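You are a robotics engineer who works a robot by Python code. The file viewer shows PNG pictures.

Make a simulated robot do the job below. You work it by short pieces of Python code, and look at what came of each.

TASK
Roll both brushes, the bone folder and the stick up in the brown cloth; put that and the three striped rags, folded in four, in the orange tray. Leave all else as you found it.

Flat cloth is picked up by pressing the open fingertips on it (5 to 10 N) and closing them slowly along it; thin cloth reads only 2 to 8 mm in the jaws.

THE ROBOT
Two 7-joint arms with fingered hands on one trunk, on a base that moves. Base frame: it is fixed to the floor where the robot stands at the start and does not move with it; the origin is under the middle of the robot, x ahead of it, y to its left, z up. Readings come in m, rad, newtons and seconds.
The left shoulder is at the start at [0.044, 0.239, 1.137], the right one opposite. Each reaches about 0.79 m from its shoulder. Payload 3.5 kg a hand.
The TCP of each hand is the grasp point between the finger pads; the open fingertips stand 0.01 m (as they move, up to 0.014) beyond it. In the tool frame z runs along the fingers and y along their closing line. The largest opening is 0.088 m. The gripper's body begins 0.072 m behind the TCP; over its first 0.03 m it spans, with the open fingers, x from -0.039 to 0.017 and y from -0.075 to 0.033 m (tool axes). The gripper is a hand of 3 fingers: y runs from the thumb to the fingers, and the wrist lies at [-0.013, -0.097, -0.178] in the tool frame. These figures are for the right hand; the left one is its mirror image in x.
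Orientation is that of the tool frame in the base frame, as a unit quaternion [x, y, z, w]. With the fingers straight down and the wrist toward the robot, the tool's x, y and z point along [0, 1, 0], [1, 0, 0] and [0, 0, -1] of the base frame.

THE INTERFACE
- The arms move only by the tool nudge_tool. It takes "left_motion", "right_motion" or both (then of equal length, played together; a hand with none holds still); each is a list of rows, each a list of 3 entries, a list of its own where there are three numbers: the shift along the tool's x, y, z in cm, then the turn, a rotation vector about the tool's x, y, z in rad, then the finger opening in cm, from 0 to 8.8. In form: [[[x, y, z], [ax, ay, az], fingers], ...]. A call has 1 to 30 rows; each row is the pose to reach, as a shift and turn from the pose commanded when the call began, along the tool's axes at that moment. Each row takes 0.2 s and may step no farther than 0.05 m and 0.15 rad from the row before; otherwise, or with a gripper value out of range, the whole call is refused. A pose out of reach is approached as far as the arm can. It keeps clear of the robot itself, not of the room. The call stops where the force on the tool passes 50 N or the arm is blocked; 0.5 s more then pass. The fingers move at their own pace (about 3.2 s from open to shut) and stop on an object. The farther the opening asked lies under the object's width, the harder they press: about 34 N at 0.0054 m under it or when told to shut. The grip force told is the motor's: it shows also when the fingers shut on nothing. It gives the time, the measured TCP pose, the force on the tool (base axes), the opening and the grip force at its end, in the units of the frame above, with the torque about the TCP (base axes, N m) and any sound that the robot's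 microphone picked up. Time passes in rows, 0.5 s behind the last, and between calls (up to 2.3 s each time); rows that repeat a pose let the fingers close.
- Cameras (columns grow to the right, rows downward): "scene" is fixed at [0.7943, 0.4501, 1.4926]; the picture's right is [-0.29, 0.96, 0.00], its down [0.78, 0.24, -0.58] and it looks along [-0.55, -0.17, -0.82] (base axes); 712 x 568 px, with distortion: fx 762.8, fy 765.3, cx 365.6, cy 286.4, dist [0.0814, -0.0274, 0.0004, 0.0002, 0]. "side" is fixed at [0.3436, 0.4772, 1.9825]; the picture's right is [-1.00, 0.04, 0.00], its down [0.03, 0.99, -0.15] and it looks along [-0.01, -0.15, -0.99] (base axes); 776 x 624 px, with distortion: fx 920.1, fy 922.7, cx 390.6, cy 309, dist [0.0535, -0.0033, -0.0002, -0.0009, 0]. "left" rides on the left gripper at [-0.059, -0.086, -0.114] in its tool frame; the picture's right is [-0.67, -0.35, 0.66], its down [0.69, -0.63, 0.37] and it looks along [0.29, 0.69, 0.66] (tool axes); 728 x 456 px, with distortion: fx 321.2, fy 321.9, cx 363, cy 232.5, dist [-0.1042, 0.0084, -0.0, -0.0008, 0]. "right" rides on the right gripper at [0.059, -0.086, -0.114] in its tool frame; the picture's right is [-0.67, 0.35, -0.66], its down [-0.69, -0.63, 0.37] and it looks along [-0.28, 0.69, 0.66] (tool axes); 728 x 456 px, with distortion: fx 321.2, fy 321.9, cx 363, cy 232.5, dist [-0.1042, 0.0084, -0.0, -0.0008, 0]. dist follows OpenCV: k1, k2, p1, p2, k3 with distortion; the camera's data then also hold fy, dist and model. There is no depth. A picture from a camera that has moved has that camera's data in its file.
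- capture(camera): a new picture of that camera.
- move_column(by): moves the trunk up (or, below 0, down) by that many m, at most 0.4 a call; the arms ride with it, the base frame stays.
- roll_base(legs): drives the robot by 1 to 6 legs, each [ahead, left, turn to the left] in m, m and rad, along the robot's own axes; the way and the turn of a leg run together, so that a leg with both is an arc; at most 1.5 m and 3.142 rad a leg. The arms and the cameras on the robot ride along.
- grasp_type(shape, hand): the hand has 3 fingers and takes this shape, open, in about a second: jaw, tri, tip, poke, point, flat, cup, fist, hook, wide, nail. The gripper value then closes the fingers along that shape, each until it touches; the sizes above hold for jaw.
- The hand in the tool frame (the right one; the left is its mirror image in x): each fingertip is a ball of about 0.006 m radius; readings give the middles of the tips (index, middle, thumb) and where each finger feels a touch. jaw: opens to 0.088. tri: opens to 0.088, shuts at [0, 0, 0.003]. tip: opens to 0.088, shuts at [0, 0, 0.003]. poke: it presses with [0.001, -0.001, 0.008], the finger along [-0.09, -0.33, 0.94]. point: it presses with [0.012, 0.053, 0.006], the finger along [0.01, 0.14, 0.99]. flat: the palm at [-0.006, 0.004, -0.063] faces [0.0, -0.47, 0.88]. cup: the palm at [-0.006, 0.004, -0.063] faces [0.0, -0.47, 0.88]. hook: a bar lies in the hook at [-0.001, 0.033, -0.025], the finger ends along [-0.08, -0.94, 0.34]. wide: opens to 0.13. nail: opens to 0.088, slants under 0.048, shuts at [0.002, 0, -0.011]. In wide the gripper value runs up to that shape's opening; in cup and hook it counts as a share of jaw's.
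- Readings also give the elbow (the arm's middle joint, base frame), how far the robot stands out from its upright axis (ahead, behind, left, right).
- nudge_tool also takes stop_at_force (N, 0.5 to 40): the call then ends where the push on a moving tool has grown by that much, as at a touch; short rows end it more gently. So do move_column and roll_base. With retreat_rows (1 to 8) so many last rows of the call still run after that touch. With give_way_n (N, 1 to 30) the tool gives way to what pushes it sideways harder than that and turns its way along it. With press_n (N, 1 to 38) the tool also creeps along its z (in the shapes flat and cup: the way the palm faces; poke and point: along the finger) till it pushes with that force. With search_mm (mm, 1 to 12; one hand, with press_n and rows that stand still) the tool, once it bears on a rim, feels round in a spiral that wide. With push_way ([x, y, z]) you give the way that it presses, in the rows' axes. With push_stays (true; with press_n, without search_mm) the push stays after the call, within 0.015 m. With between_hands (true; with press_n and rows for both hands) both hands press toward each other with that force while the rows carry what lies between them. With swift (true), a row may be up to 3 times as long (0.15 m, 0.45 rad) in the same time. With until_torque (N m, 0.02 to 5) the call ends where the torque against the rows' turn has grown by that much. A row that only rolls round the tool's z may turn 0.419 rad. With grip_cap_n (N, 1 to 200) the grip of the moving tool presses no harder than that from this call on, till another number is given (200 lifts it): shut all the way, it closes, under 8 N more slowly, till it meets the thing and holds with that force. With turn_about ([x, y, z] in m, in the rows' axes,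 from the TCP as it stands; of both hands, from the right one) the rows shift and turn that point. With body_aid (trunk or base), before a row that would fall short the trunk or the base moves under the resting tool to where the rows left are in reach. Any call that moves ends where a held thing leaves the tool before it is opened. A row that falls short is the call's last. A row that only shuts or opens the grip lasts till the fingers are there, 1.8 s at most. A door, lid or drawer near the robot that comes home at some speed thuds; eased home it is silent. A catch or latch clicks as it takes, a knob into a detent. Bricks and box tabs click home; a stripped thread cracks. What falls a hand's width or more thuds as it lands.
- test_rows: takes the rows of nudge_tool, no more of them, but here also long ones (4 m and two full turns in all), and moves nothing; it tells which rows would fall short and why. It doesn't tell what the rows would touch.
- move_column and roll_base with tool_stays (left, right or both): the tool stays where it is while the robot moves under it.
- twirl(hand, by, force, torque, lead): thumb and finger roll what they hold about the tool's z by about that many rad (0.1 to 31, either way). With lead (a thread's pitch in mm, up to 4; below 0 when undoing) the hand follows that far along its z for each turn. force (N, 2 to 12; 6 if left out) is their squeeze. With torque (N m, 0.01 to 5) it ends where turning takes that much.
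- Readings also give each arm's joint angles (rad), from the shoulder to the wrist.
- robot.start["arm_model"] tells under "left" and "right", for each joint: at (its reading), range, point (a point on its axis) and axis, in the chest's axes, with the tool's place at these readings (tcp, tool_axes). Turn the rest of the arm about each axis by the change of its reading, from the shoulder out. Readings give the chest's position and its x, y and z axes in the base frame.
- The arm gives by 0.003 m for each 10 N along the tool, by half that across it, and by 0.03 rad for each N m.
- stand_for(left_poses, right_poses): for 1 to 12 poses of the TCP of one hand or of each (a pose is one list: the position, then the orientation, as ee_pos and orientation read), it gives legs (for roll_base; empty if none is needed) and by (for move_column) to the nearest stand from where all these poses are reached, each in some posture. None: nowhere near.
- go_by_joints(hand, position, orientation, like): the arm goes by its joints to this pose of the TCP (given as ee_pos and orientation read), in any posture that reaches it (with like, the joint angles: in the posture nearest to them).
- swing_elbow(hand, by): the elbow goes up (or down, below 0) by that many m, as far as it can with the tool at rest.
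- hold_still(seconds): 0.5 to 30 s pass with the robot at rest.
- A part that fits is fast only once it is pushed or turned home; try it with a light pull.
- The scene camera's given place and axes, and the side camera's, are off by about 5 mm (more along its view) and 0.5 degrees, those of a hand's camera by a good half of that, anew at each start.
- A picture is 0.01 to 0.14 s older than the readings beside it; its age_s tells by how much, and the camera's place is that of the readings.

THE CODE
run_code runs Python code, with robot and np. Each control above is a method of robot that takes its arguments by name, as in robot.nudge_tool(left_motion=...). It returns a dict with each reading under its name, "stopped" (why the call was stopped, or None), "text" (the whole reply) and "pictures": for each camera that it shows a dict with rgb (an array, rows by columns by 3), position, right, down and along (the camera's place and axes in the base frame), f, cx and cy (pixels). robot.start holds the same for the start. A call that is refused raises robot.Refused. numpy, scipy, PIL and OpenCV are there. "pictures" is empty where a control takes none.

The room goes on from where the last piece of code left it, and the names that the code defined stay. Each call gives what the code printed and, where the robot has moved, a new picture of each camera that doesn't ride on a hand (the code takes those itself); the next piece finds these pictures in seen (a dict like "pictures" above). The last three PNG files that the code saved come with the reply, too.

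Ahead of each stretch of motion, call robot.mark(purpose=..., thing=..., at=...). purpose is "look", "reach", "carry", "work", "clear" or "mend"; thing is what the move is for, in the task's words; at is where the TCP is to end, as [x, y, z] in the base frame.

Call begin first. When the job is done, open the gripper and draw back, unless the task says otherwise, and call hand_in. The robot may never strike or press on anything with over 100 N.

Request:
begin()

```text
The code runs in /workdir/runs/start0.
t: 0.0
left_ee_pos: [0.3452, 0.4425, 0.9531]
left_orientation: [0.708, 0.706, 0.001, 0.001]
left_contact_force: [0.0, 0.0, 0.0]
left_ft_torque: [0.0, 0.0, 0.0]
left_gripper_width: 0.0878
left_finger_force: 0.1
left_shape: jaw
left_fingertips: [[-0.0045, 0.0487, 0.0016], [0.009, 0.0502, 0.0024], [0.0006, -0.0496, 0.0009]]
left_joint angles: [-0.693, 1.34, 0.827, 2.295, 1.604, -1.21, 0.775]
left_elbow: [-0.03, 0.532, 1.118]
right_ee_pos: [0.3412, 0.0319, 0.937]
right_orientation: [0.708, 0.706, -0.001, -0.001]
right_contact_force: [0.0, 0.0, 0.0]
right_ft_torque: [0.0, 0.0, 0.0]
right_gripper_width: 0.0875
right_finger_force: 0.1
right_shape: jaw
right_fingertips: [[0.0045, 0.0492, 0.0016], [-0.0081, 0.0496, 0.0038], [0.0003, -0.0503, 0.0017]]
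right_joint angles: [2.124, 0.442, -1.714, 2.267, -2.529, 1.721, -1.3]
right_elbow: [0.357, -0.199, 1.267]
trunk travel left (down, up): [-0.213, 0.241]
robot x, y, heading: [0.001, -0.0003, 0.001]
stands out: [0.43, 0.23, 0.6, 0.3]
chest position: [0.0187, 0.0021, 1.1357]
chest axes: [[0.9878, -0.0003, -0.156], [0.0, 1.0, -0.0019], [0.156, 0.0018, 0.9878]]
at 0 s; pictures: scene, side
```

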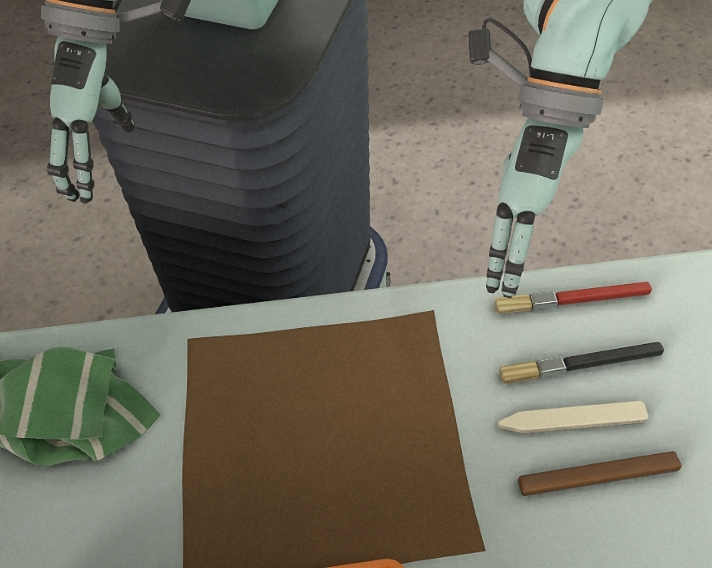

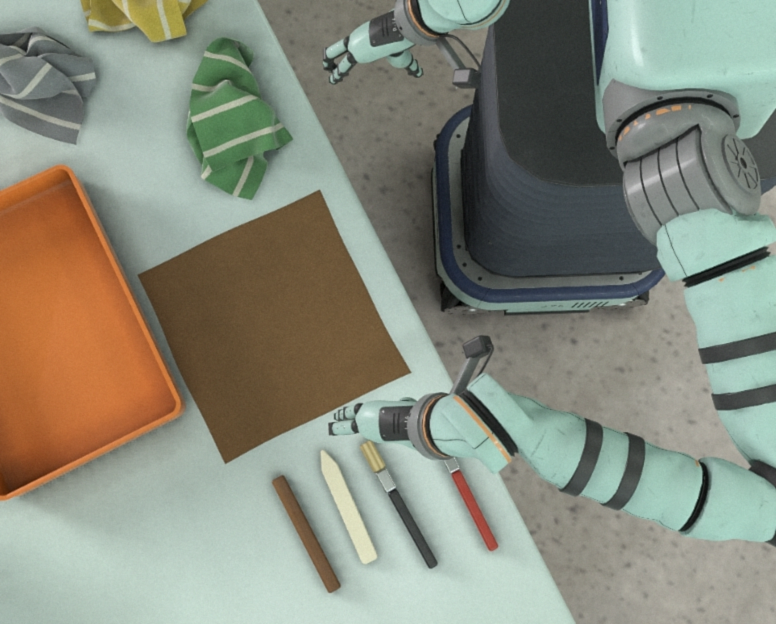

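```python
import numpy as np, cv2, json
from PIL import Image
print({k:(v if k not in('pictures',) else None) for k,v in robot.start.items() if k!='text'})
for k,p in robot.start['pictures'].items():
    print(k,{a:b for a,b in p.items() if a!='rgb'})
L=robot.capture(camera='left'); R=robot.capture(camera='right')
print(L.keys()); print(L['text'])
for n,r in (('left',L),('right',R)):
    p=r['pictures'][n]
    print({a:b for a,b in p.items() if a!='rgb'})
    Image.fromarray(p['rgb']).save(f'{n}0.png')
```

```text
{'stopped': None, 't': 0.0, 'left_ee_pos': [0.3452, 0.4425, 0.9531], 'left_orientation': [0.708, 0.706, 0.001, 0.001], 'left_contact_force': [0.0, 0.0, 0.0], 'left_ft_torque': [0.0, 0.0, 0.0], 'left_gripper_width': 0.0878, 'left_finger_force': 0.1, 'left_shape': 'jaw', 'left_fingertips': [[-0.0045, 0.0487, 0.0016], [0.009, 0.0502, 0.0024], [0.0006, -0.0496, 0.0009]], 'left_joint angles': [-0.693, 1.34, 0.827, 2.295, 1.604, -1.21, 0.775], 'left_elbow': [-0.03, 0.532, 1.118], 'right_ee_pos': [0.3412, 0.0319, 0.937], 'right_orientation': [0.708, 0.706, -0.001, -0.001], 'right_contact_force': [0.0, 0.0, 0.0], 'right_ft_torque': [0.0, 0.0, 0.0], 'right_gripper_width': 0.0875, 'right_finger_force': 0.1, 'right_shape': 'jaw', 'right_fingertips': [[0.0045, 0.0492, 0.0016], [-0.0081, 0.0496, 0.0038], [0.0003, -0.0503, 0.0017]], 'right_joint angles': [2.124, 0.442, -1.714, 2.267, -2.529, 1.721, -1.3], 'right_elbow': [0.357, -0.199, 1.267], 'trunk travel left (down, up)': [-0.213, 0.241], 'robot x, y, heading': [0.001, -0.0003, 0.001], 'stands out': [0.43, 0.23, 0.6, 0.3], 'chest position': [0.0187, 0.0021, 1.1357], 'chest axes': [[0.9878, -0.0003, -0.156], [0.0, 1.0, -0.0019], [0.156, 0.0018, 0.9878]], 'pictures': None, 'arm_model': {'left': {'at': [-0.69342, 1.34094, 0.82746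, 2.29476, 1.60326, -1.20951, 0.7751], 'range': [[-1.15192, 2.96706], [-0.40143, 2.56563], [-2.56563, 2.56563], [0.03491, 2.51327], [-2.86234, 2.86234], [-2.86234, 2.86234], [-3.00197, 3.00197]], 'point': [[0.0375, 0.1709, 0.0012], [0.0247, 0.2369, 0.0057], [-0.0044, 0.3218, -0.0047], [-0.0458, 0.5296, -0.0242], [0.048, 0.5227, -0.0051], [0.2244, 0.4511, 0.0339], [0.2641, 0.4512, -0.0042]], 'axis': [[0.0009, -0.9548, -0.2973], [0.7703, 0.1902, -0.6087], [0.323, -0.9394, 0.1152], [0.195, -0.0531, -0.9794], [-0.9077, 0.3684, -0.2007], [-0.781, -0.6175, -0.0933], [-0.7215, -0.0021, 0.6924]], 'slides': [False, False, False, False, False, False, False], 'tcp': [0.3484, 0.4389, -0.1263], 'tool_axes': [[0.0009, 1.0, 0.004], [0.9872, -0.0015, 0.1595], [0.1595, 0.0038, -0.9872]]}, 'right': {'at': [2.12372, 0.4407, -1.71339, 2.26666, -2.52898, 1.7202, -1.30062], 'range': [[-1.15192, 2.96706], [-0.40143, 2.56563], [-2.56563, 2.56563], [0.03491, 2.51327], [-2.86234, 2.86234], [-2.86234, 2.86234], [-3.00197, 3.00197]], 'point': [[0.0376, -0.1751, 0.0006], [0.0545, -0.2336, 0.0295], [0.1305, -0.2319, 0.0783], [0.3135, -0.2012, 0.1825], [0.2999, -0.1201, 0.1332], [0.2239, 0.0153, 0.0162], [0.2634, 0.0153, -0.022]], 'axis': [[-0.0003, -0.9559, 0.2938], [0.5269, -0.2498, -0.8124], [0.8415, 0.0189, 0.54], [-0.5046, 0.3848, 0.7729], [-0.3912, 0.6961, -0.602], [-0.2214, -0.2262, -0.9486], [0.7186, 0.0016, -0.6954]], 'slides': [False, False, False, False, False, False, False], 'tcp': [0.3472, 0.0284, -0.1443], 'tool_axes': [[0.0022, 1.0, 0.0045], [0.9879, -0.0029, 0.1554], [0.1554, 0.0042, -0.9879]]}}}
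scene {'position': array([0.7943, 0.4501, 1.4926]), 'right': array([-0.2914,  0.9566,  0.    ]), 'down': array([ 0.7807,  0.2378, -0.5779]), 'along': array([-0.5529, -0.1684, -0.8161]), 'f': 762.8, 'cx': 365.6, 'cy': 286.4, 'fy': 765.3, 'dist': array([ 0.0814, -0.0274,  0.0004,  0.0002,  0.    ]), 'model': 'radial', 'age_s': 0.072}
right {'position': array([0.2556, 0.0905, 1.0518]), 'right': array([ 0.3484, -0.6714,  0.6542]), 'down': array([-0.6325, -0.6835, -0.3646]), 'along': array([ 0.6918, -0.2868, -0.6628]), 'f': 321.2, 'cx': 363.0, 'cy': 232.5, 'fy': 321.9, 'dist': array([-0.1042,  0.0084, -0.    , -0.0008,  0.    ]), 'model': 'radial', 'age_s': 0.051}
left {'position': array([0.2582, 0.3843, 1.0675]), 'right': array([-0.3487, -0.6692, -0.6562]), 'down': array([-0.628 ,  0.6866, -0.3666]), 'along': array([ 0.6958,  0.2842, -0.6595]), 'f': 321.2, 'cx': 363.0, 'cy': 232.5, 'fy': 321.9, 'dist': array([-0.1042,  0.0084, -0.    , -0.0008,  0.    ]), 'model': 'radial', 'age_s': 0.054}
side {'position': array([0.3436, 0.4772, 1.9825]), 'right': array([-0.9994,  0.0352,  0.    ]), 'down': array([ 0.0348,  0.9881, -0.1496]), 'along': array([-0.0053, -0.1495, -0.9887]), 'f': 920.1, 'cx': 390.6, 'cy': 309.0, 'fy': 922.7, 'dist': array([ 0.0535, -0.0033, -0.0002, -0.0009,  0.    ]), 'model': 'radial', 'age_s': 0.105}
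dict_keys(['stopped', 'text', 'taken', 'pictures'])
taken
{'position': array([0.2582, 0.3843, 1.0675]), 'right': array([-0.3487, -0.6692, -0.6562]), 'down': array([-0.628 ,  0.6866, -0.3666]), 'along': array([ 0.6958,  0.2842, -0.6595]), 'f': 321.2, 'cx': 363.0, 'cy': 232.5, 'fy': 321.9, 'dist': array([-0.1042,  0.0084, -0.    , -0.0008,  0.    ]), 'model': 'radial', 'age_s': 0.054}
{'position': array([0.2556, 0.0905, 1.0518]), 'right': array([ 0.3484, -0.6714,  0.6542]), 'down': array([-0.6325, -0.6835, -0.3646]), 'along': array([ 0.6918, -0.2868, -0.6628]), 'f': 321.2, 'cx': 363.0, 'cy': 232.5, 'fy': 321.9, 'dist': array([-0.1042,  0.0084, -0.    , -0.0008,  0.    ]), 'model': 'radial', 'age_s': 0.051}
at 0 s; pictures: left0.png, right0.png
```

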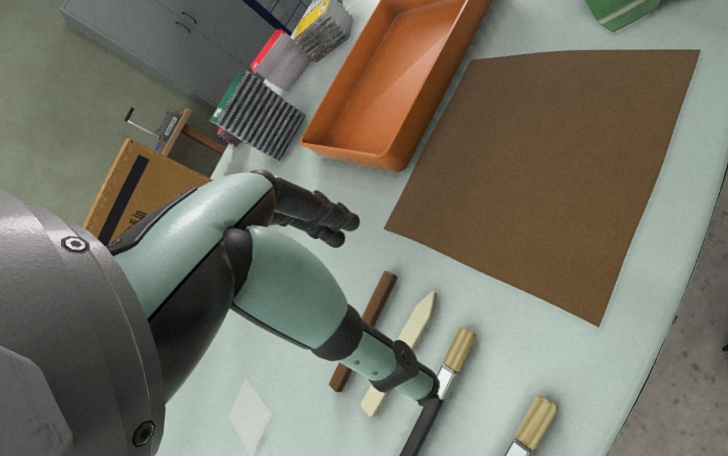

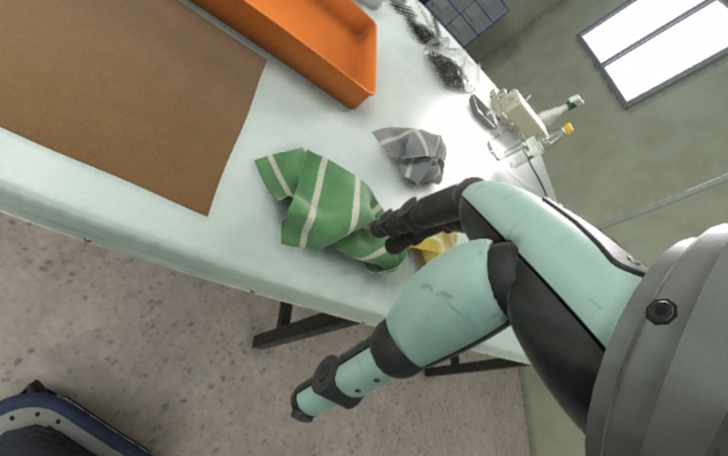

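```python
from scipy.spatial.transform import Rotation as Rot
def K(p): return np.array([[p['f'],0,p['cx']],[0,p.get('fy',p['f']),p['cy']],[0,0,1.]])
def Rm(p):
    M=np.array([p['right'],p['down'],p['along']],float)
    U,_,Vt=np.linalg.svd(M); return U@Vt
def ray(p,uv):
    n=cv2.undistortPoints(np.array([[uv]],float),K(p),np.array(p['dist'],float))[0,0]
    d=Rm(p).T@np.array([n[0],n[1],1.]); return np.array(p['position'],float),d/np.linalg.norm(d)
def onz(p,uv,z):
    o,d=ray(p,uv); return o+d*(z-o[2])/d[2]
def proj(p,X):
    X=np.atleast_2d(np.array(X,float)); C=(X-p['position'])@Rm(p).T
    x=C[:,0]/C[:,2]; y=C[:,1]/C[:,2]; k1,k2,p1,p2,k3=p['dist']; r2=x*x+y*y
    f=1+k1*r2+k2*r2*r2
    xd=x*f+2*p1*x*y+p2*(r2+2*x*x); yd=y*f+p1*(r2+2*y*y)+2*p2*x*y
    uv=np.c_[p['f']*xd+p['cx'],p['fy']*yd+p['cy']]
    uv[(C[:,2]<=0.01)|(r2>3.5)]=-1e4
    return uv
def tri(obs):
    A=np.zeros((3,3));b=np.zeros(3)
    for p,uv in obs:
        o,d=ray(p,uv);M=np.eye(3)-np.outer(d,d);A+=M;b+=M@o
    X=np.linalg.solve(A,b)
    return X,[np.round(proj(p,X)[0]-uv,1) for p,uv in obs]
P0=dict(robot.start['pictures'])
sc,sd,pl,pr=P0['scene'],P0['side'],P0['left'],P0['right']
print(tri([(sc,(188,338.5)),(sd,(320,190)),(pl,(700,50)),(pr,(208,215))]))
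print(tri([(sc,(434,310)),(sd,(411,373)),(pl,(599,326))]))
print(tri([(sc,(485,550)),(sd,(226,463)),(pl,(385,229))]))
print(tri([(sd,(138,274)),(pl,(471,59)),(pr,(267,60))]))
def crop(p,box,s,name):
    im=Image.fromarray(p['rgb'] if isinstance(p,dict) else p).crop(box); im=im.resize((int(im.width*s),int(im.height*s)),Image.BICUBIC); im.save(name)
crop(sd,(0,0,330,230),3,'a.png')
crop(pr,(230,90,500,300),4,'b.png')
```

```text
(array([0.42569264, 0.12239721, 0.75631853]), [array([-6.1,  1.4]), array([ 1.7, -1. ]), array([0.9, 1.9]), array([-4.8, -4.8])])
(array([0.31128952, 0.38030385, 0.76559369]), [array([-3.7, -0.3]), array([1.4, 0.6]), array([-4.5,  1.5])])
(array([0.55666805, 0.48905112, 0.76093964]), [array([-5.6,  0.8]), array([1.7, 1.1]), array([-2.3,  1.2])])
(array([0.67812461, 0.22976883, 0.75439983]), [array([-1.2, -1.5]), array([1.5, 1.1]), array([-0.6, -1.9])])
at 0 s; pictures: a.png, b.png
```

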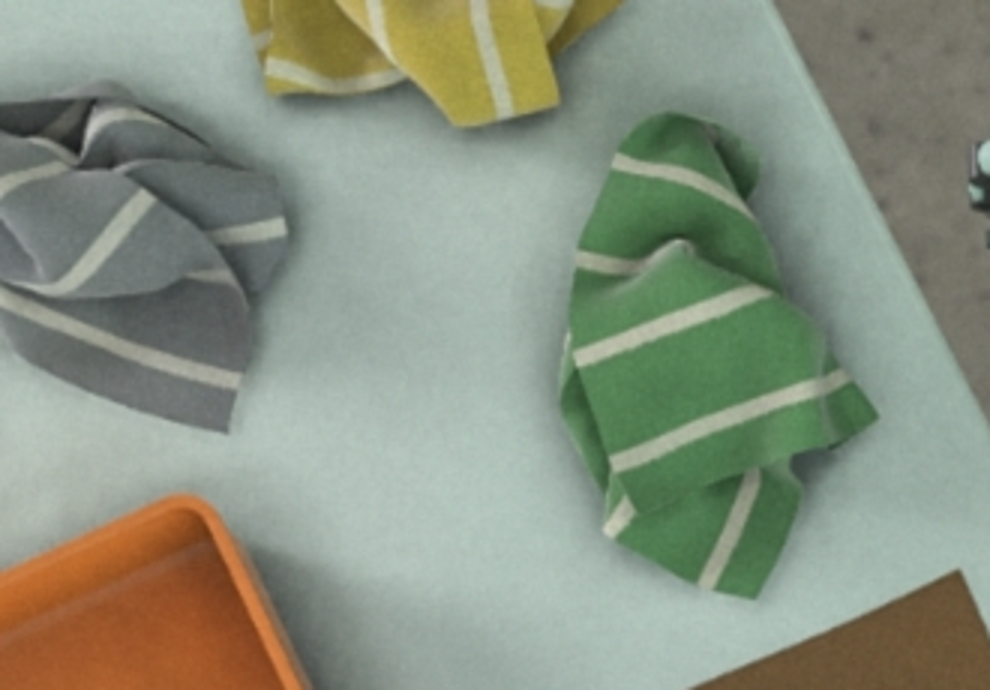

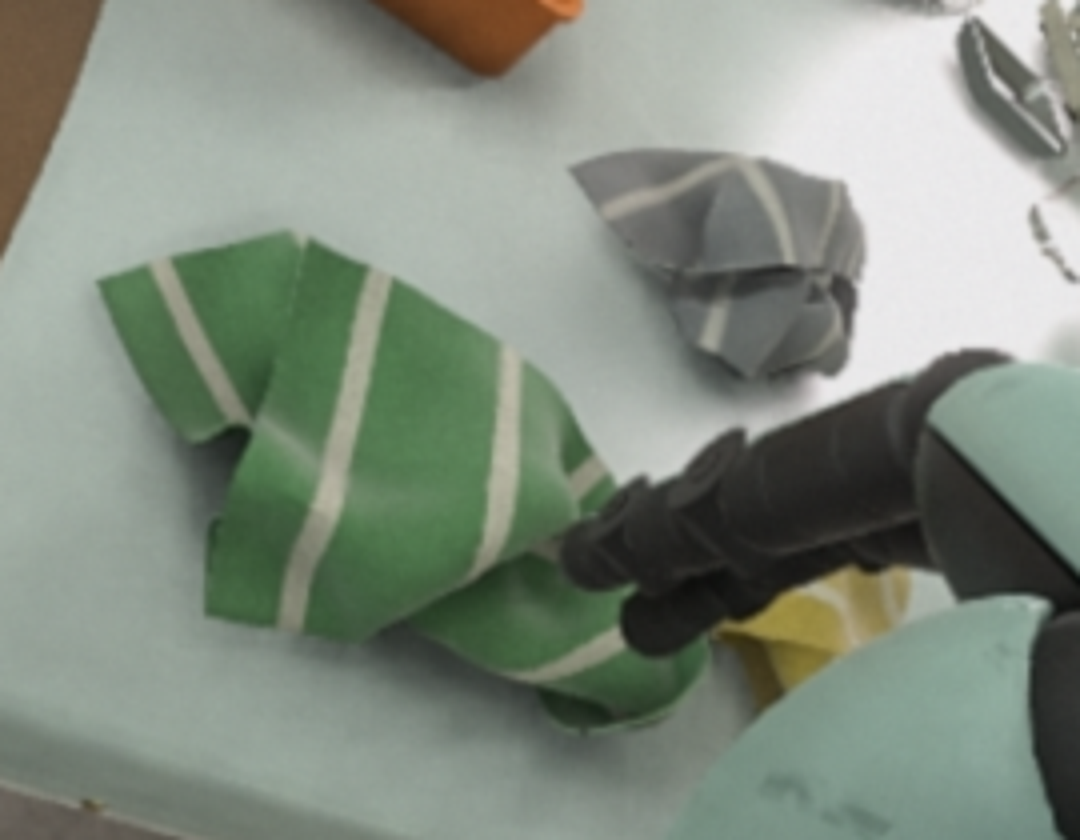

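```python
ZT=0.757
def ortho(p,x0,x1,y0,y1,z=None,s=1000,grid=0.05,name=None,R2=None,org=(0,0)):
    # picture: up = +x, left = +y  (in frame R2/org)
    z=ZT if z is None else z
    H=int(round((x1-x0)*s));W=int(round((y1-y0)*s))
    xs=x1-(np.arange(H)+.5)/s; ys=y1-(np.arange(W)+.5)/s
    X,Y=np.meshgrid(xs,ys,indexing='ij')
    Q=np.c_[X.ravel(),Y.ravel()]
    if R2 is not None: Q=Q@R2.T+np.array(org)
    uv=proj(p,np.c_[Q,np.full(len(Q),z)]).astype(np.float32)
    im=cv2.remap(p['rgb'],uv[:,0].reshape(H,W),uv[:,1].reshape(H,W),cv2.INTER_CUBIC)
    im=np.ascontiguousarray(im)
    if grid:
        ov=im.copy()
        for x in np.arange(np.ceil(x0/grid-1e-6)*grid,x1,grid):
            r=int((x1-x)*s); cv2.line(ov,(0,r),(W,r),(0,0,255),1); cv2.putText(im,f'{x:.2f}',(2,r-2),0,0.4,(255,0,0),1);cv2.putText(ov,f'{x:.2f}',(2,r-2),0,0.4,(255,0,0),1)
        for y in np.arange(np.ceil(y0/grid-1e-6)*grid,y1,grid):
            c=int((y1-y)*s); cv2.line(ov,(c,0),(c,H),(0,0,255),1); cv2.putText(im,f'{y:.2f}',(c+2,12),0,0.4,(255,0,0),1);cv2.putText(ov,f'{y:.2f}',(c+2,12),0,0.4,(255,0,0),1)
        im=cv2.addWeighted(im,0.75,ov,0.25,0)
    if name: Image.fromarray(im).save(name)
    return im
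ortho(sd,0.1,0.95,-0.2,0.8,s=1000,name='a.png',grid=0.1)
ortho(pr,0.2,1.4,-0.8,0.6,s=800,name='b.png',grid=0.1)
ortho(pl,0.1,1.4,-0.2,1.3,s=700,name='c.png',grid=0.1);
```

```text
at 0 s; pictures: a.png, b.png, c.png
```

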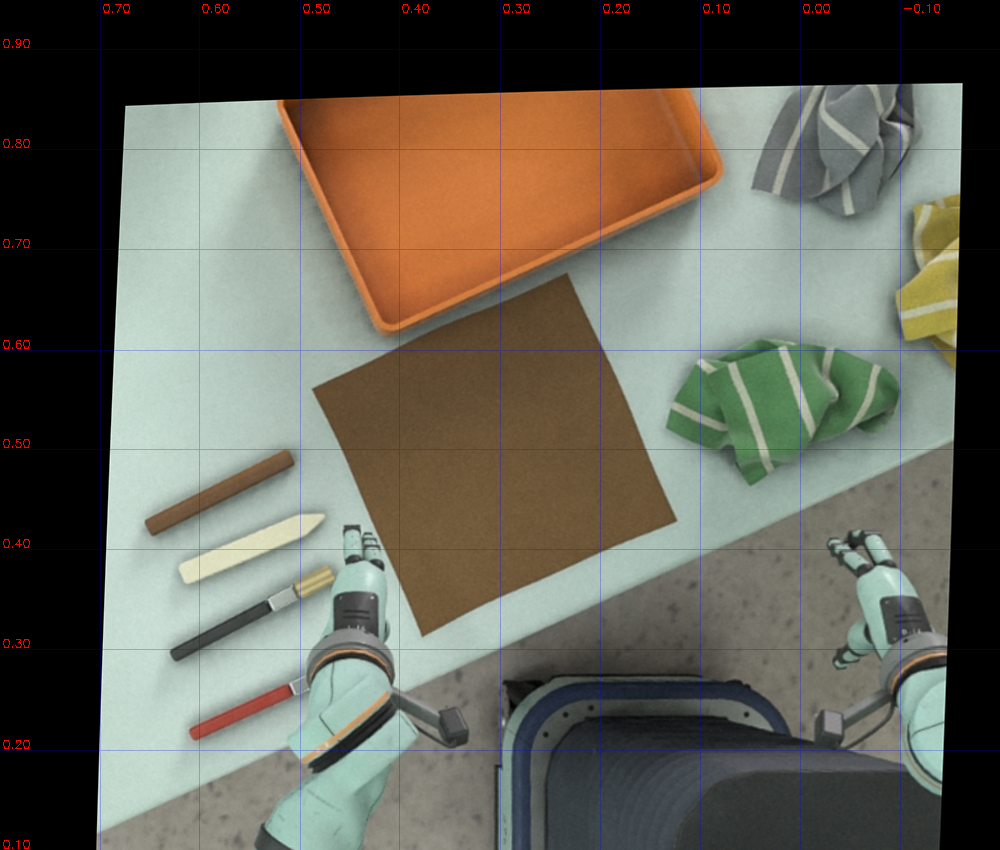

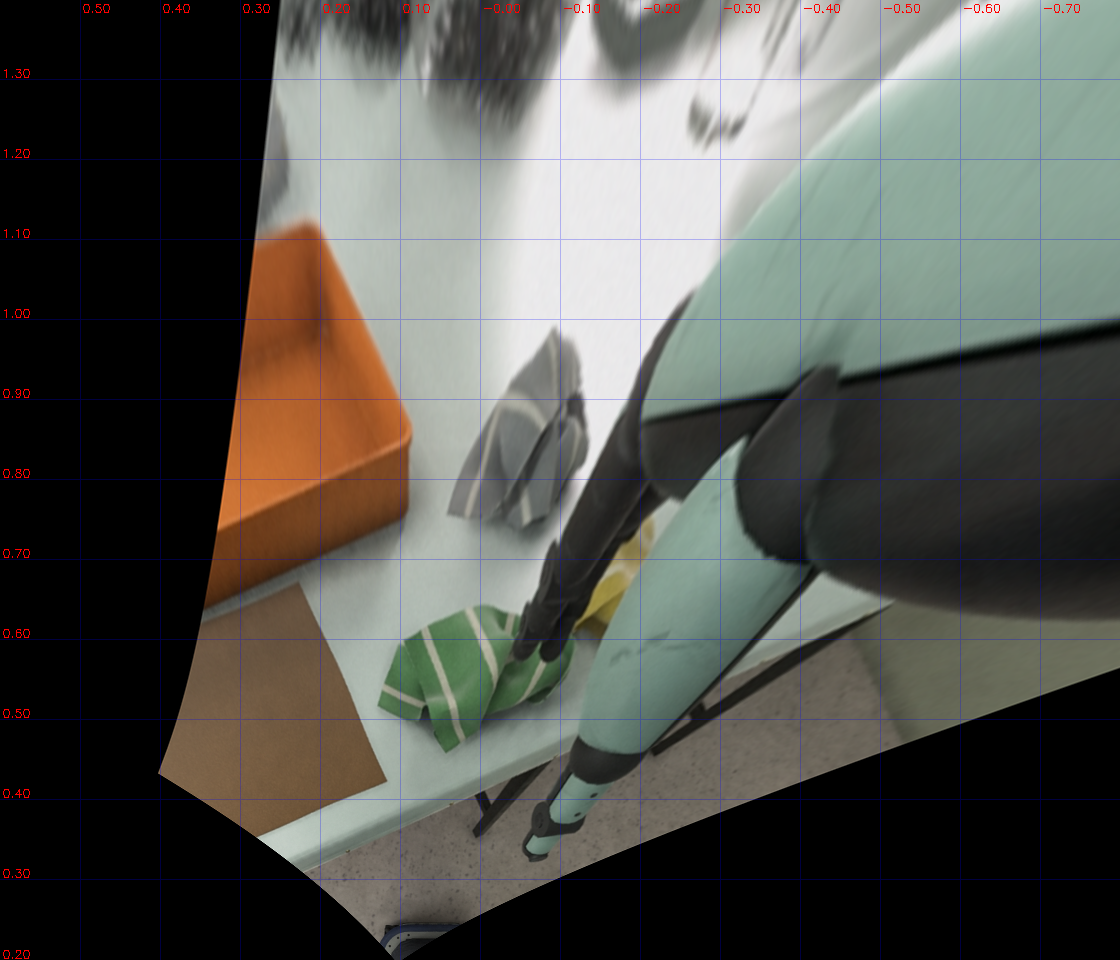

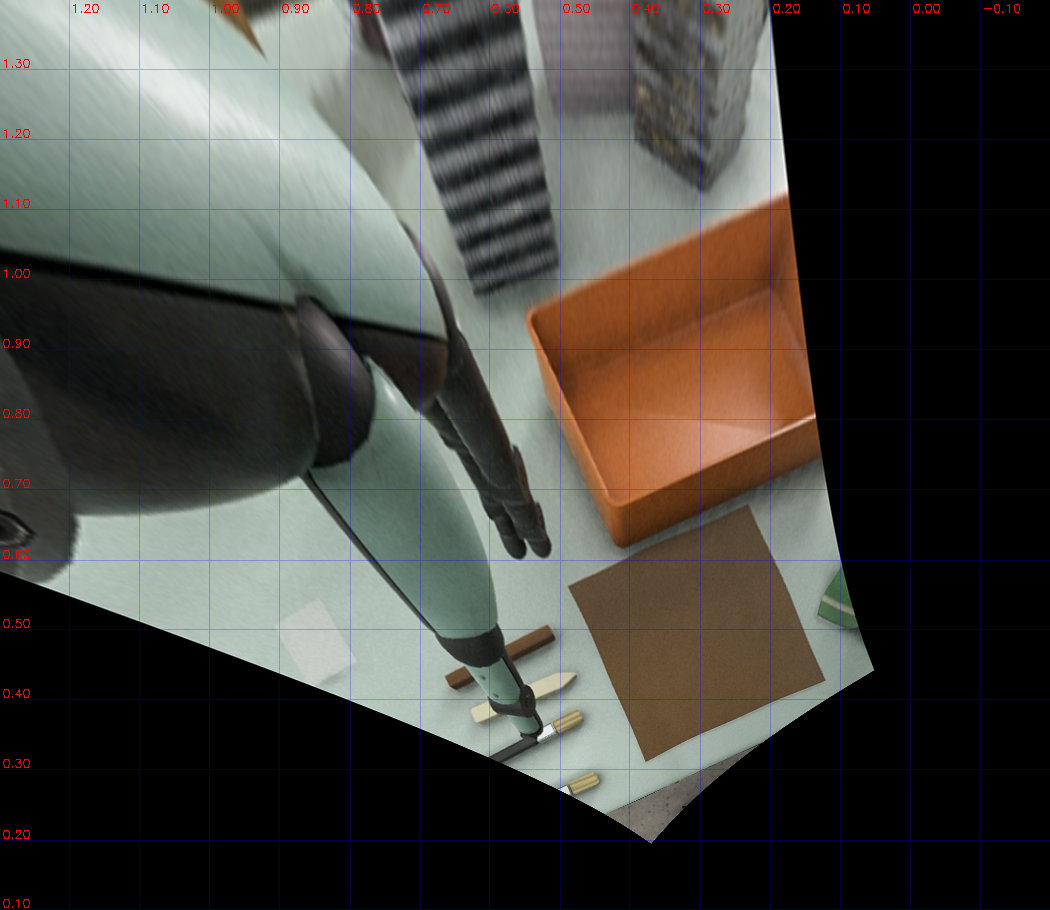

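```python
e=[onz(sd,uv,ZT) for uv in [(258,0),(410,297),(578,623)]]
print(e)
d=e[2]-e[0]; TH=np.arctan2(-d[0],d[1]); print(np.degrees(TH))
R2=np.array([[np.cos(TH),-np.sin(TH)],[np.sin(TH),np.cos(TH)]])
R3=np.eye(3);R3[:2,:2]=R2
def T(X): return np.array(X,float)@R3      # base->table
def B(X): return np.array(X,float)@R3.T    # table->base
np.set_printoptions(precision=4,suppress=True,linewidth=150)
print(T(e))
print('legs',[T(onz(pr,uv,0.0)) for uv in [(253,347),(360,322),(425,376),(525,365)]])
print('base corner',[ (onz(sd,uv,0.1)) for uv in [(440,305),(432,170),(648,305)]])
crop(sc,(480,270,700,510),4.5,'a.png')
crop(sd,(255,420,515,605),4,'b.png')
crop(pl,(310,250,580,456),4,'c.png')
```

```text
[array([ 0.50805039, -0.15318059,  0.757     ]), array([0.31030749, 0.27648739, 0.757     ]), array([0.11288215, 0.70282007, 0.757     ])]
24.780161961077713
[[ 0.3971 -0.352   0.757 ]
 [ 0.3976  0.121   0.757 ]
 [ 0.3971  0.5908  0.757 ]]
legs [array([ 0.4561, -0.4502,  0.    ]), array([ 0.6333, -0.9019,  0.    ]), array([ 0.4519, -1.3217,  0.    ]), array([ 0.6129, -2.4779,  0.    ])]
base corner [array([0.231 , 0.1878, 0.1   ]), array([ 0.2356, -0.1006,  0.1   ]), array([-0.1976,  0.203 ,  0.1   ])]
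at 0 s; pictures: a.png, b.png, c.png
```

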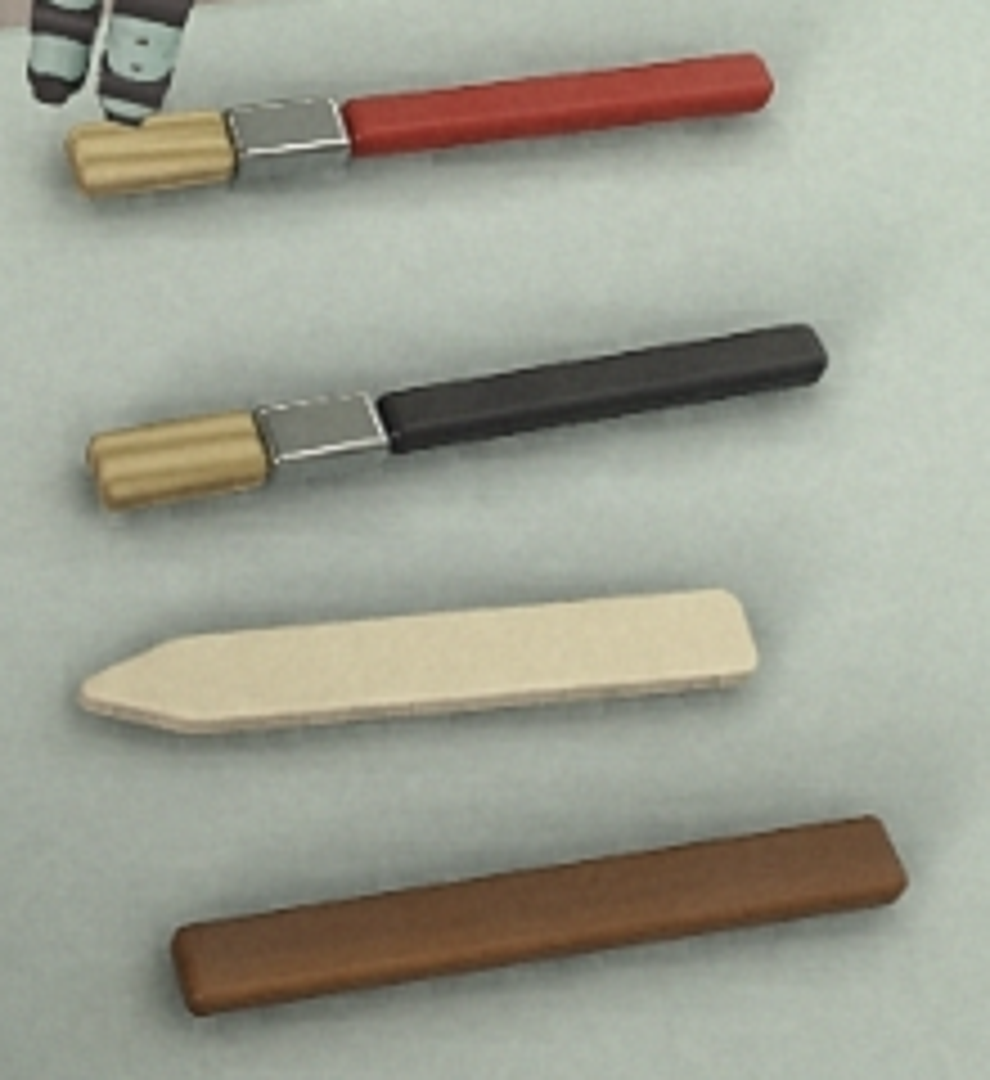

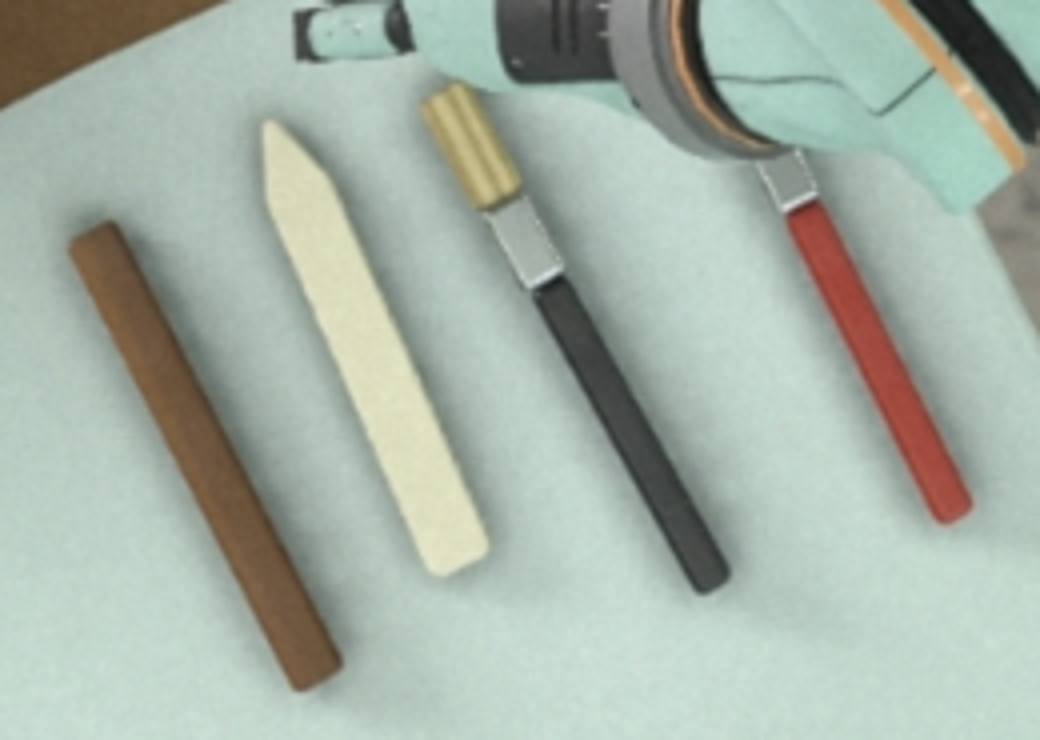

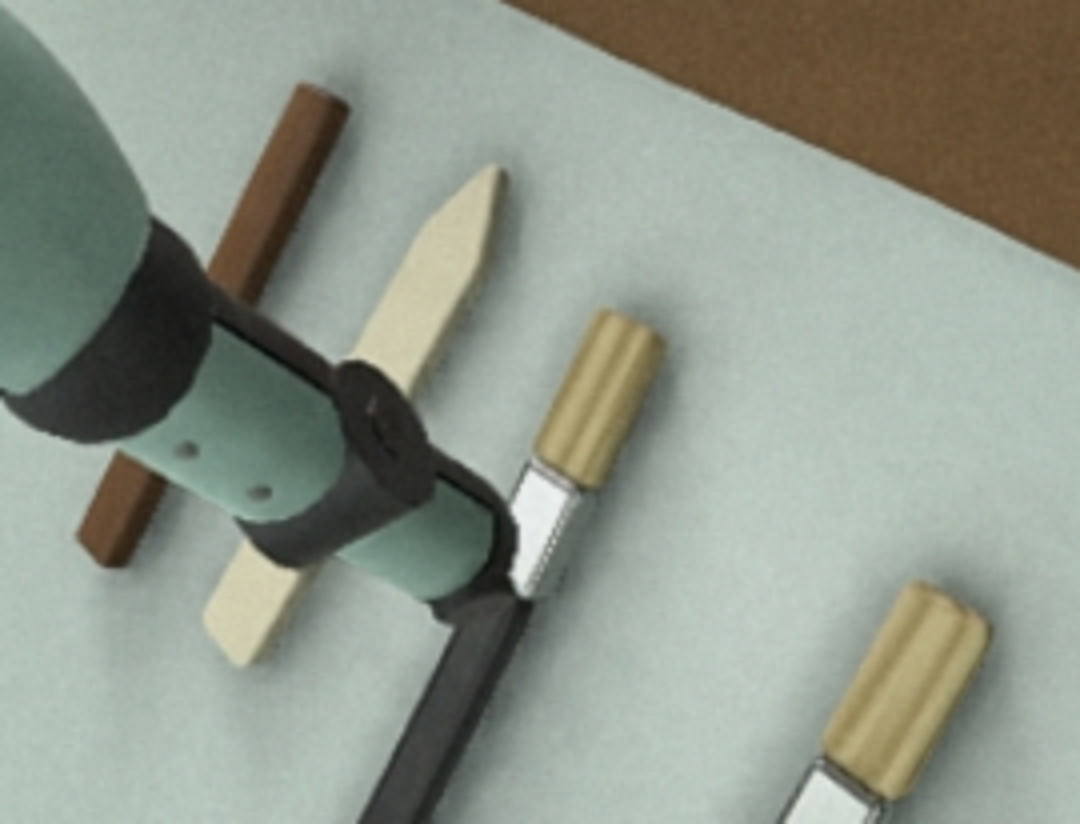

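```python
def sdp(x,y,z): return T(onz(sd,(255+x/4,420+y/4),z))
tools={'stick':[(70,245),(115,220),(343,665),(297,692)],'folder':[(268,205),(335,178),(490,552),(432,580)],'black':[(532,292),(565,275),(732,575),(698,597)],'red':[(785,215),(820,198),(973,510),(940,527)]}
for k,v in tools.items():
    q=np.array([sdp(x,y,ZT+0.008) for x,y in v]); print(k,q[:,:2].round(4).tolist(),'w',np.linalg.norm(q[0]-q[1]).round(4),np.linalg.norm(q[2]-q[3]).round(4))
print('folder tip',sdp(270,120,ZT+.006),'black tip',sdp(440,92,ZT+.008))
print('red tip',T(onz(pl,(310+955/4,250+595/4),ZT+.008)),'black tip',T(onz(pl,(310+635/4,250+320/4),ZT+.008)),'folder tip',T(onz(pl,(310+497/4,250+165/4),ZT+.006)),'stick',T(onz(pl,(310+325/4,250+92/4),ZT+.01)))
print('cloth',[T(onz(sd,uv,ZT+.001)) for uv in [(320,190),(411,373),(226,463),(138,274)]])
print('cloth L',[T(onz(pl,uv,ZT+.001)) for uv in [(700,50),(599,326),(385,229),(471,59)]])
print('cloth R',[T(onz(pr,uv,ZT+.001)) for uv in [(208,215),(267,60)]])
X,r=tri([(sd,(181,413)),(pl,(385,157))]);print('tray rim near-left',T(X),r)
X,r=tri([(sd,(67,167)),(pr,(374,94))]);print('tray rim near-right',T(X),r)
X,r=tri([(sd,(2,498)),(pl,(301,141))]);print('tray rim far-left',T(X),r)
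crop(pl,(280,0,520,190),4,'a.png')
crop(pr,(190,0,400,120),4,'b.png')
ortho(sd,0.35,1.0,-0.55,0.55,s=1000,name='c.png',R2=R2);
```

```text
stick [[0.6673, 0.257], [0.6509, 0.2565], [0.6461, 0.4143], [0.6628, 0.415]] w 0.0164 0.0167
folder [[0.6045, 0.2746], [0.5813, 0.2768], [0.5889, 0.4045], [0.6093, 0.4038]] w 0.0233 0.0204
black [[0.5403, 0.3381], [0.5284, 0.3381], [0.5229, 0.4457], [0.5357, 0.4468]] w 0.012 0.0128
red [[0.4559, 0.3534], [0.4432, 0.3537], [0.4447, 0.4626], [0.4566, 0.4625]] w 0.0127 0.0119
folder tip [0.5921 0.2505 0.763 ] black tip [0.5385 0.2675 0.765 ]
red tip [0.4485 0.2815 0.765 ] black tip [0.5362 0.2667 0.765 ] folder tip [0.5924 0.2499 0.763 ] stick [0.6562 0.2555 0.767 ]
cloth [array([ 0.4406, -0.0666,  0.758 ]), array([0.4429, 0.2129, 0.758 ]), array([0.7122, 0.2082, 0.758 ]), array([ 0.7108, -0.072 ,  0.758 ])]
cloth L [array([ 0.4389, -0.0679,  0.758 ]), array([0.4407, 0.2116, 0.758 ]), array([0.7105, 0.2076, 0.758 ]), array([ 0.7122, -0.0745,  0.758 ])]
cloth R [array([ 0.4338, -0.0727,  0.758 ]), array([ 0.7035, -0.0767,  0.758 ])]
tray rim near-left [0.7284 0.126  0.8028] [array([-0.4, -2.3]), array([-1.2,  1.9])]
tray rim near-right [ 0.7254 -0.2354  0.8043] [array([-1.2, -4.1]), array([-3. , -1.5])]
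tray rim far-left [0.9657 0.1232 0.8115] [array([-0.4, -1.4]), array([-0.5,  0.8])]
at 0 s; pictures: a.png, b.png, c.png
```

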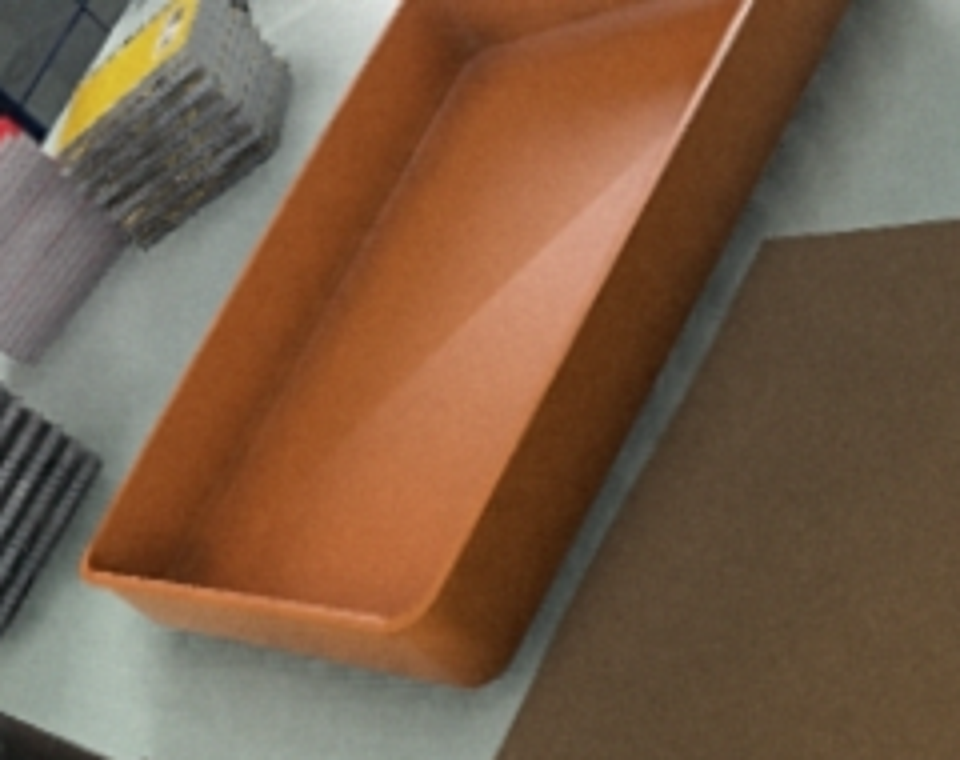

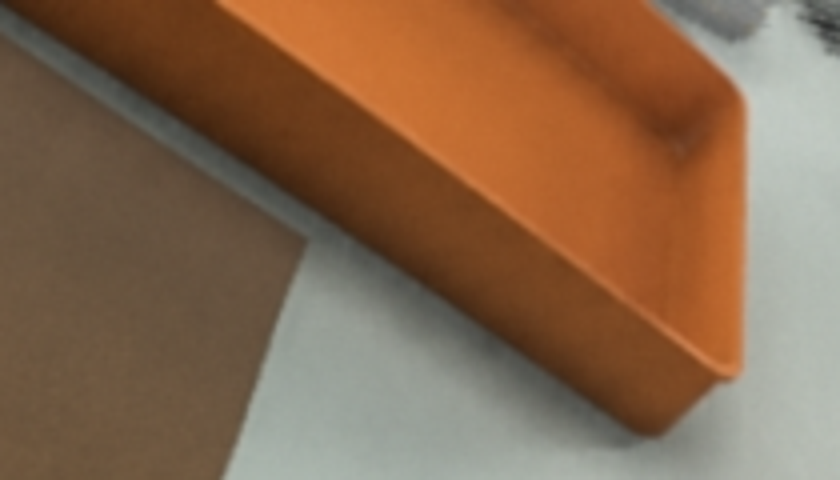

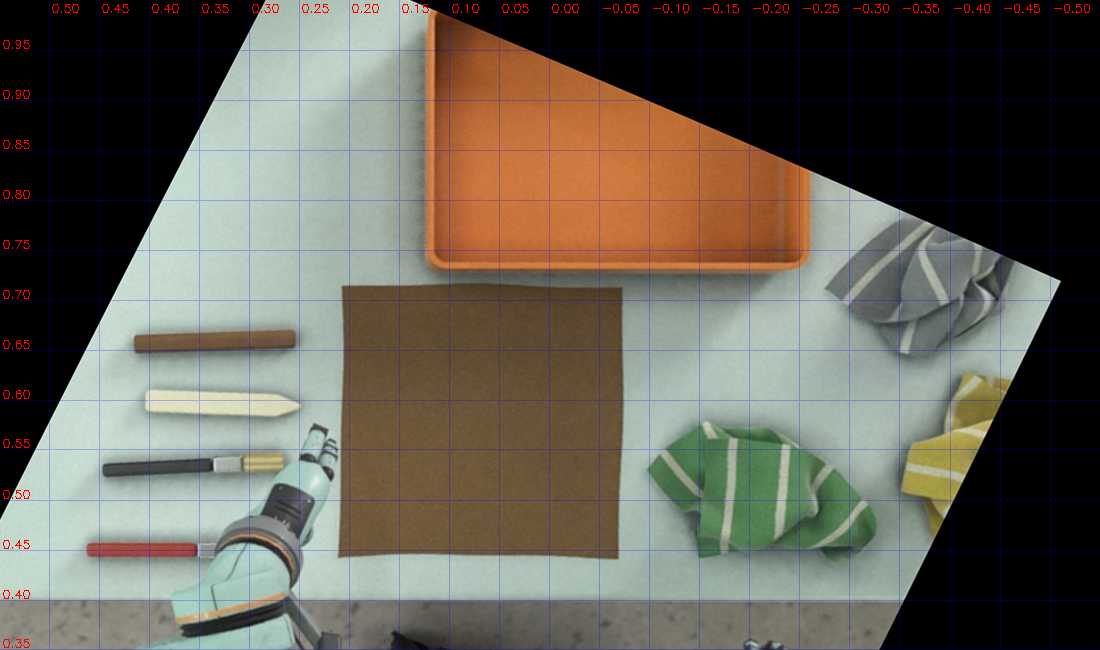

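```python
from scipy.optimize import least_squares
from scipy.spatial.transform import Slerp
from scipy.interpolate import PchipInterpolator
AM=robot.start['arm_model']
def fk(h,q):
    m=AM[h];Rr=np.eye(3);t=np.zeros(3);pts=[]
    for i in range(7):
        a=np.array(m['axis'][i]);a/=np.linalg.norm(a);p=np.array(m['point'][i])
        pts.append(Rr@p+t)
        Ri=Rot.from_rotvec(a*(q[i]-m['at'][i])).as_matrix()
        t=Rr@(p-Ri@p)+t;Rr=Rr@Ri
    return Rr@np.array(m['tcp'])+t, Rr@np.array(m['tool_axes']).T, pts
R0=np.array([[0,1,0],[1,0,0],[0,0,-1.]]).T   # fingers down, wrist toward robot (table frame)
def ori(yaw=0,tilt=0,lean=0):
    # degrees. tilt + = fingers point ahead; lean + = wrist goes to the left; yaw about vertical
    return Rot.from_euler('z',yaw,degrees=True).as_matrix()@Rot.from_euler('y',-tilt,degrees=True).as_matrix()@Rot.from_euler('x',-lean,degrees=True).as_matrix()@R0
CH=np.array(robot.start['chest axes']).T
def ik(h,p,Rt,stand,q0=None,dz=0):
    c=np.array([stand[0]+0.018,stand[1],1.1357+dz])
    pc=CH.T@(np.array(p)-c);Rc=CH.T@Rt
    m=AM[h];lo,hi=np.array(m['range']).T
    q0=np.array(m['at']) if q0 is None else np.array(q0)
    def f(q):
        P,Rq,_=fk(h,q);return np.r_[P-pc,0.2*Rot.from_matrix(Rq@Rc.T).as_rotvec(),0.001*(q-q0)]
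    s=least_squares(f,np.clip(q0,lo+.06,hi-.06),bounds=(lo+.05,hi-.05))
    return s.x,np.linalg.norm(s.fun[:6]),CH@fk(h,s.x)[2][3]+c
print(ori(0,20,0)[:,2],ori(0,0,20)[:,2])
for su in (0.10,0.13):
  for h,sg in (('left',1),('right',-1)):
    q=None
    for nm,p,Rt in [('edge',[.46,.07+sg*.1,.77],ori()),('t20',[.56,.07+sg*.055,.775],ori(0,20,sg*20)),('t-30',[.57,.07+sg*.055,.785],ori(0,-30,sg*20)),('t-70',[.58,.07+sg*.055,.79],ori(0,-70,sg*20)),('t-85',[.58,.07+sg*.055,.79],ori(0,-85,sg*20)),('tray',[.78,-.05+sg*.055,.78],ori(0,0,sg*20)),('tray2',[.88,-.05+sg*.055,.79],ori(0,20,sg*10))]:
        q,e_,el=ik(h,p,Rt,(su,.05),q);print(su,h,nm,round(e_,4),q.round(2),el.round(2))
```

```text
[ 0.342   0.     -0.9397] [ 0.     -0.342  -0.9397]
0.1 left edge 0.1186 [-1.1   2.52  0.71  2.42  0.53 -0.8   2.42] [0.34 0.48 1.25]
0.1 left t20 0.1566 [-1.1   2.52  0.73  2.28 -0.01 -0.68  2.83] [0.34 0.48 1.25]
0.1 left t-30 0.1522 [-1.1   2.52  0.86  2.11  1.4  -0.36  1.73] [0.34 0.48 1.25]
0.1 left t-70 0.2033 [-1.1   2.52  0.88  1.96  2.48 -0.64  1.15] [0.34 0.48 1.25]
0.1 left t-85 0.2275 [-1.1   2.52  0.86  1.93  2.71 -0.77  1.15] [0.34 0.48 1.25]
0.1 left tray 0.313 [-1.1   2.52  0.98  1.99  0.56 -0.35  2.33] [0.34 0.48 1.25]
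0.1 left tray2 0.367 [-1.1   2.52  1.    1.92  0.27 -0.42  2.39] [0.34 0.48 1.25]
0.1 right edge 0.0125 [ 2.19  0.02 -2.52  2.19 -2.81  1.13 -0.36] [ 0.44 -0.05  1.23]
0.1 right t20 0.0665 [ 2.16 -0.06 -2.52  1.89 -2.81  1.23 -0.31] [ 0.43 -0.03  1.21]
0.1 right t-30 0.0 [ 1.72  0.67 -1.99  1.63 -1.76  0.65 -1.78] [ 0.47 -0.26  1.16]
0.1 right t-70 0.0006 [ 1.42  0.32 -1.57  0.63 -1.52  1.79 -2.95] [ 0.46 -0.18  1.05]
0.1 right t-85 0.0312 [ 1.38  0.3  -1.51  0.57 -1.57  1.96 -2.95] [ 0.46 -0.18  1.04]
0.1 right tray 0.0 [ 1.17  0.65 -1.12  0.98 -2.19  0.7  -2.58] [ 0.43 -0.29  1.02]
0.1 right tray2 0.0076 [ 1.34  0.26 -1.23  0.2  -1.86  0.21 -2.87] [ 0.46 -0.17  1.03]
0.13 left edge 0.1168 [-1.1   2.52  0.69  2.46  0.52 -0.81  2.44] [0.37 0.48 1.25]
0.13 left t20 0.1504 [-1.1   2.52  0.7   2.33 -0.02 -0.73  2.85] [0.37 0.48 1.25]
0.13 left t-30 0.1406 [-1.1   2.52  0.85  2.16  1.33 -0.38  1.81] [0.37 0.48 1.25]
0.13 left t-70 0.1898 [-1.1   2.52  0.87  2.01  2.47 -0.64  1.16] [0.37 0.48 1.25]
0.13 left t-85 0.2138 [-1.1   2.52  0.85  1.97  2.71 -0.78  1.15] [0.37 0.48 1.25]
0.13 left tray 0.2971 [-1.1   2.52  0.98  2.03  0.56 -0.36  2.35] [0.37 0.48 1.25]
0.13 left tray2 0.3492 [-1.1   2.52  1.    1.95  0.28 -0.43  2.4 ] [0.37 0.48 1.25]
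0.13 right edge 0.0124 [ 2.26 -0.13 -2.52  2.25 -2.81  1.16 -0.19] [ 0.44 -0.    1.23]
0.13 right t20 0.0641 [ 2.23 -0.19 -2.52  1.99 -2.81  1.35 -0.17] [0.43 0.01 1.21]
0.13 right t-30 0.0001 [ 1.87  0.61 -2.21  1.75 -1.8   0.44 -1.47] [ 0.5  -0.23  1.2 ]
0.13 right t-70 0.0 [ 1.52  0.44 -1.81  0.94 -1.19  1.52 -2.78] [ 0.5  -0.21  1.08]
0.13 right t-85 0.0146 [ 1.36  0.32 -1.52  0.64 -1.57  1.98 -2.95] [ 0.49 -0.18  1.03]
0.13 right tray 0.0 [ 1.06  0.71 -1.01  1.2  -2.4   0.8  -2.48] [ 0.44 -0.32  1.01]
0.13 right tray2 0.0 [ 1.16  0.44 -0.94  0.71 -2.77  0.46 -2.35] [ 0.47 -0.24  1.  ]
at 0 s; pictures: none, as the robot has not moved
```

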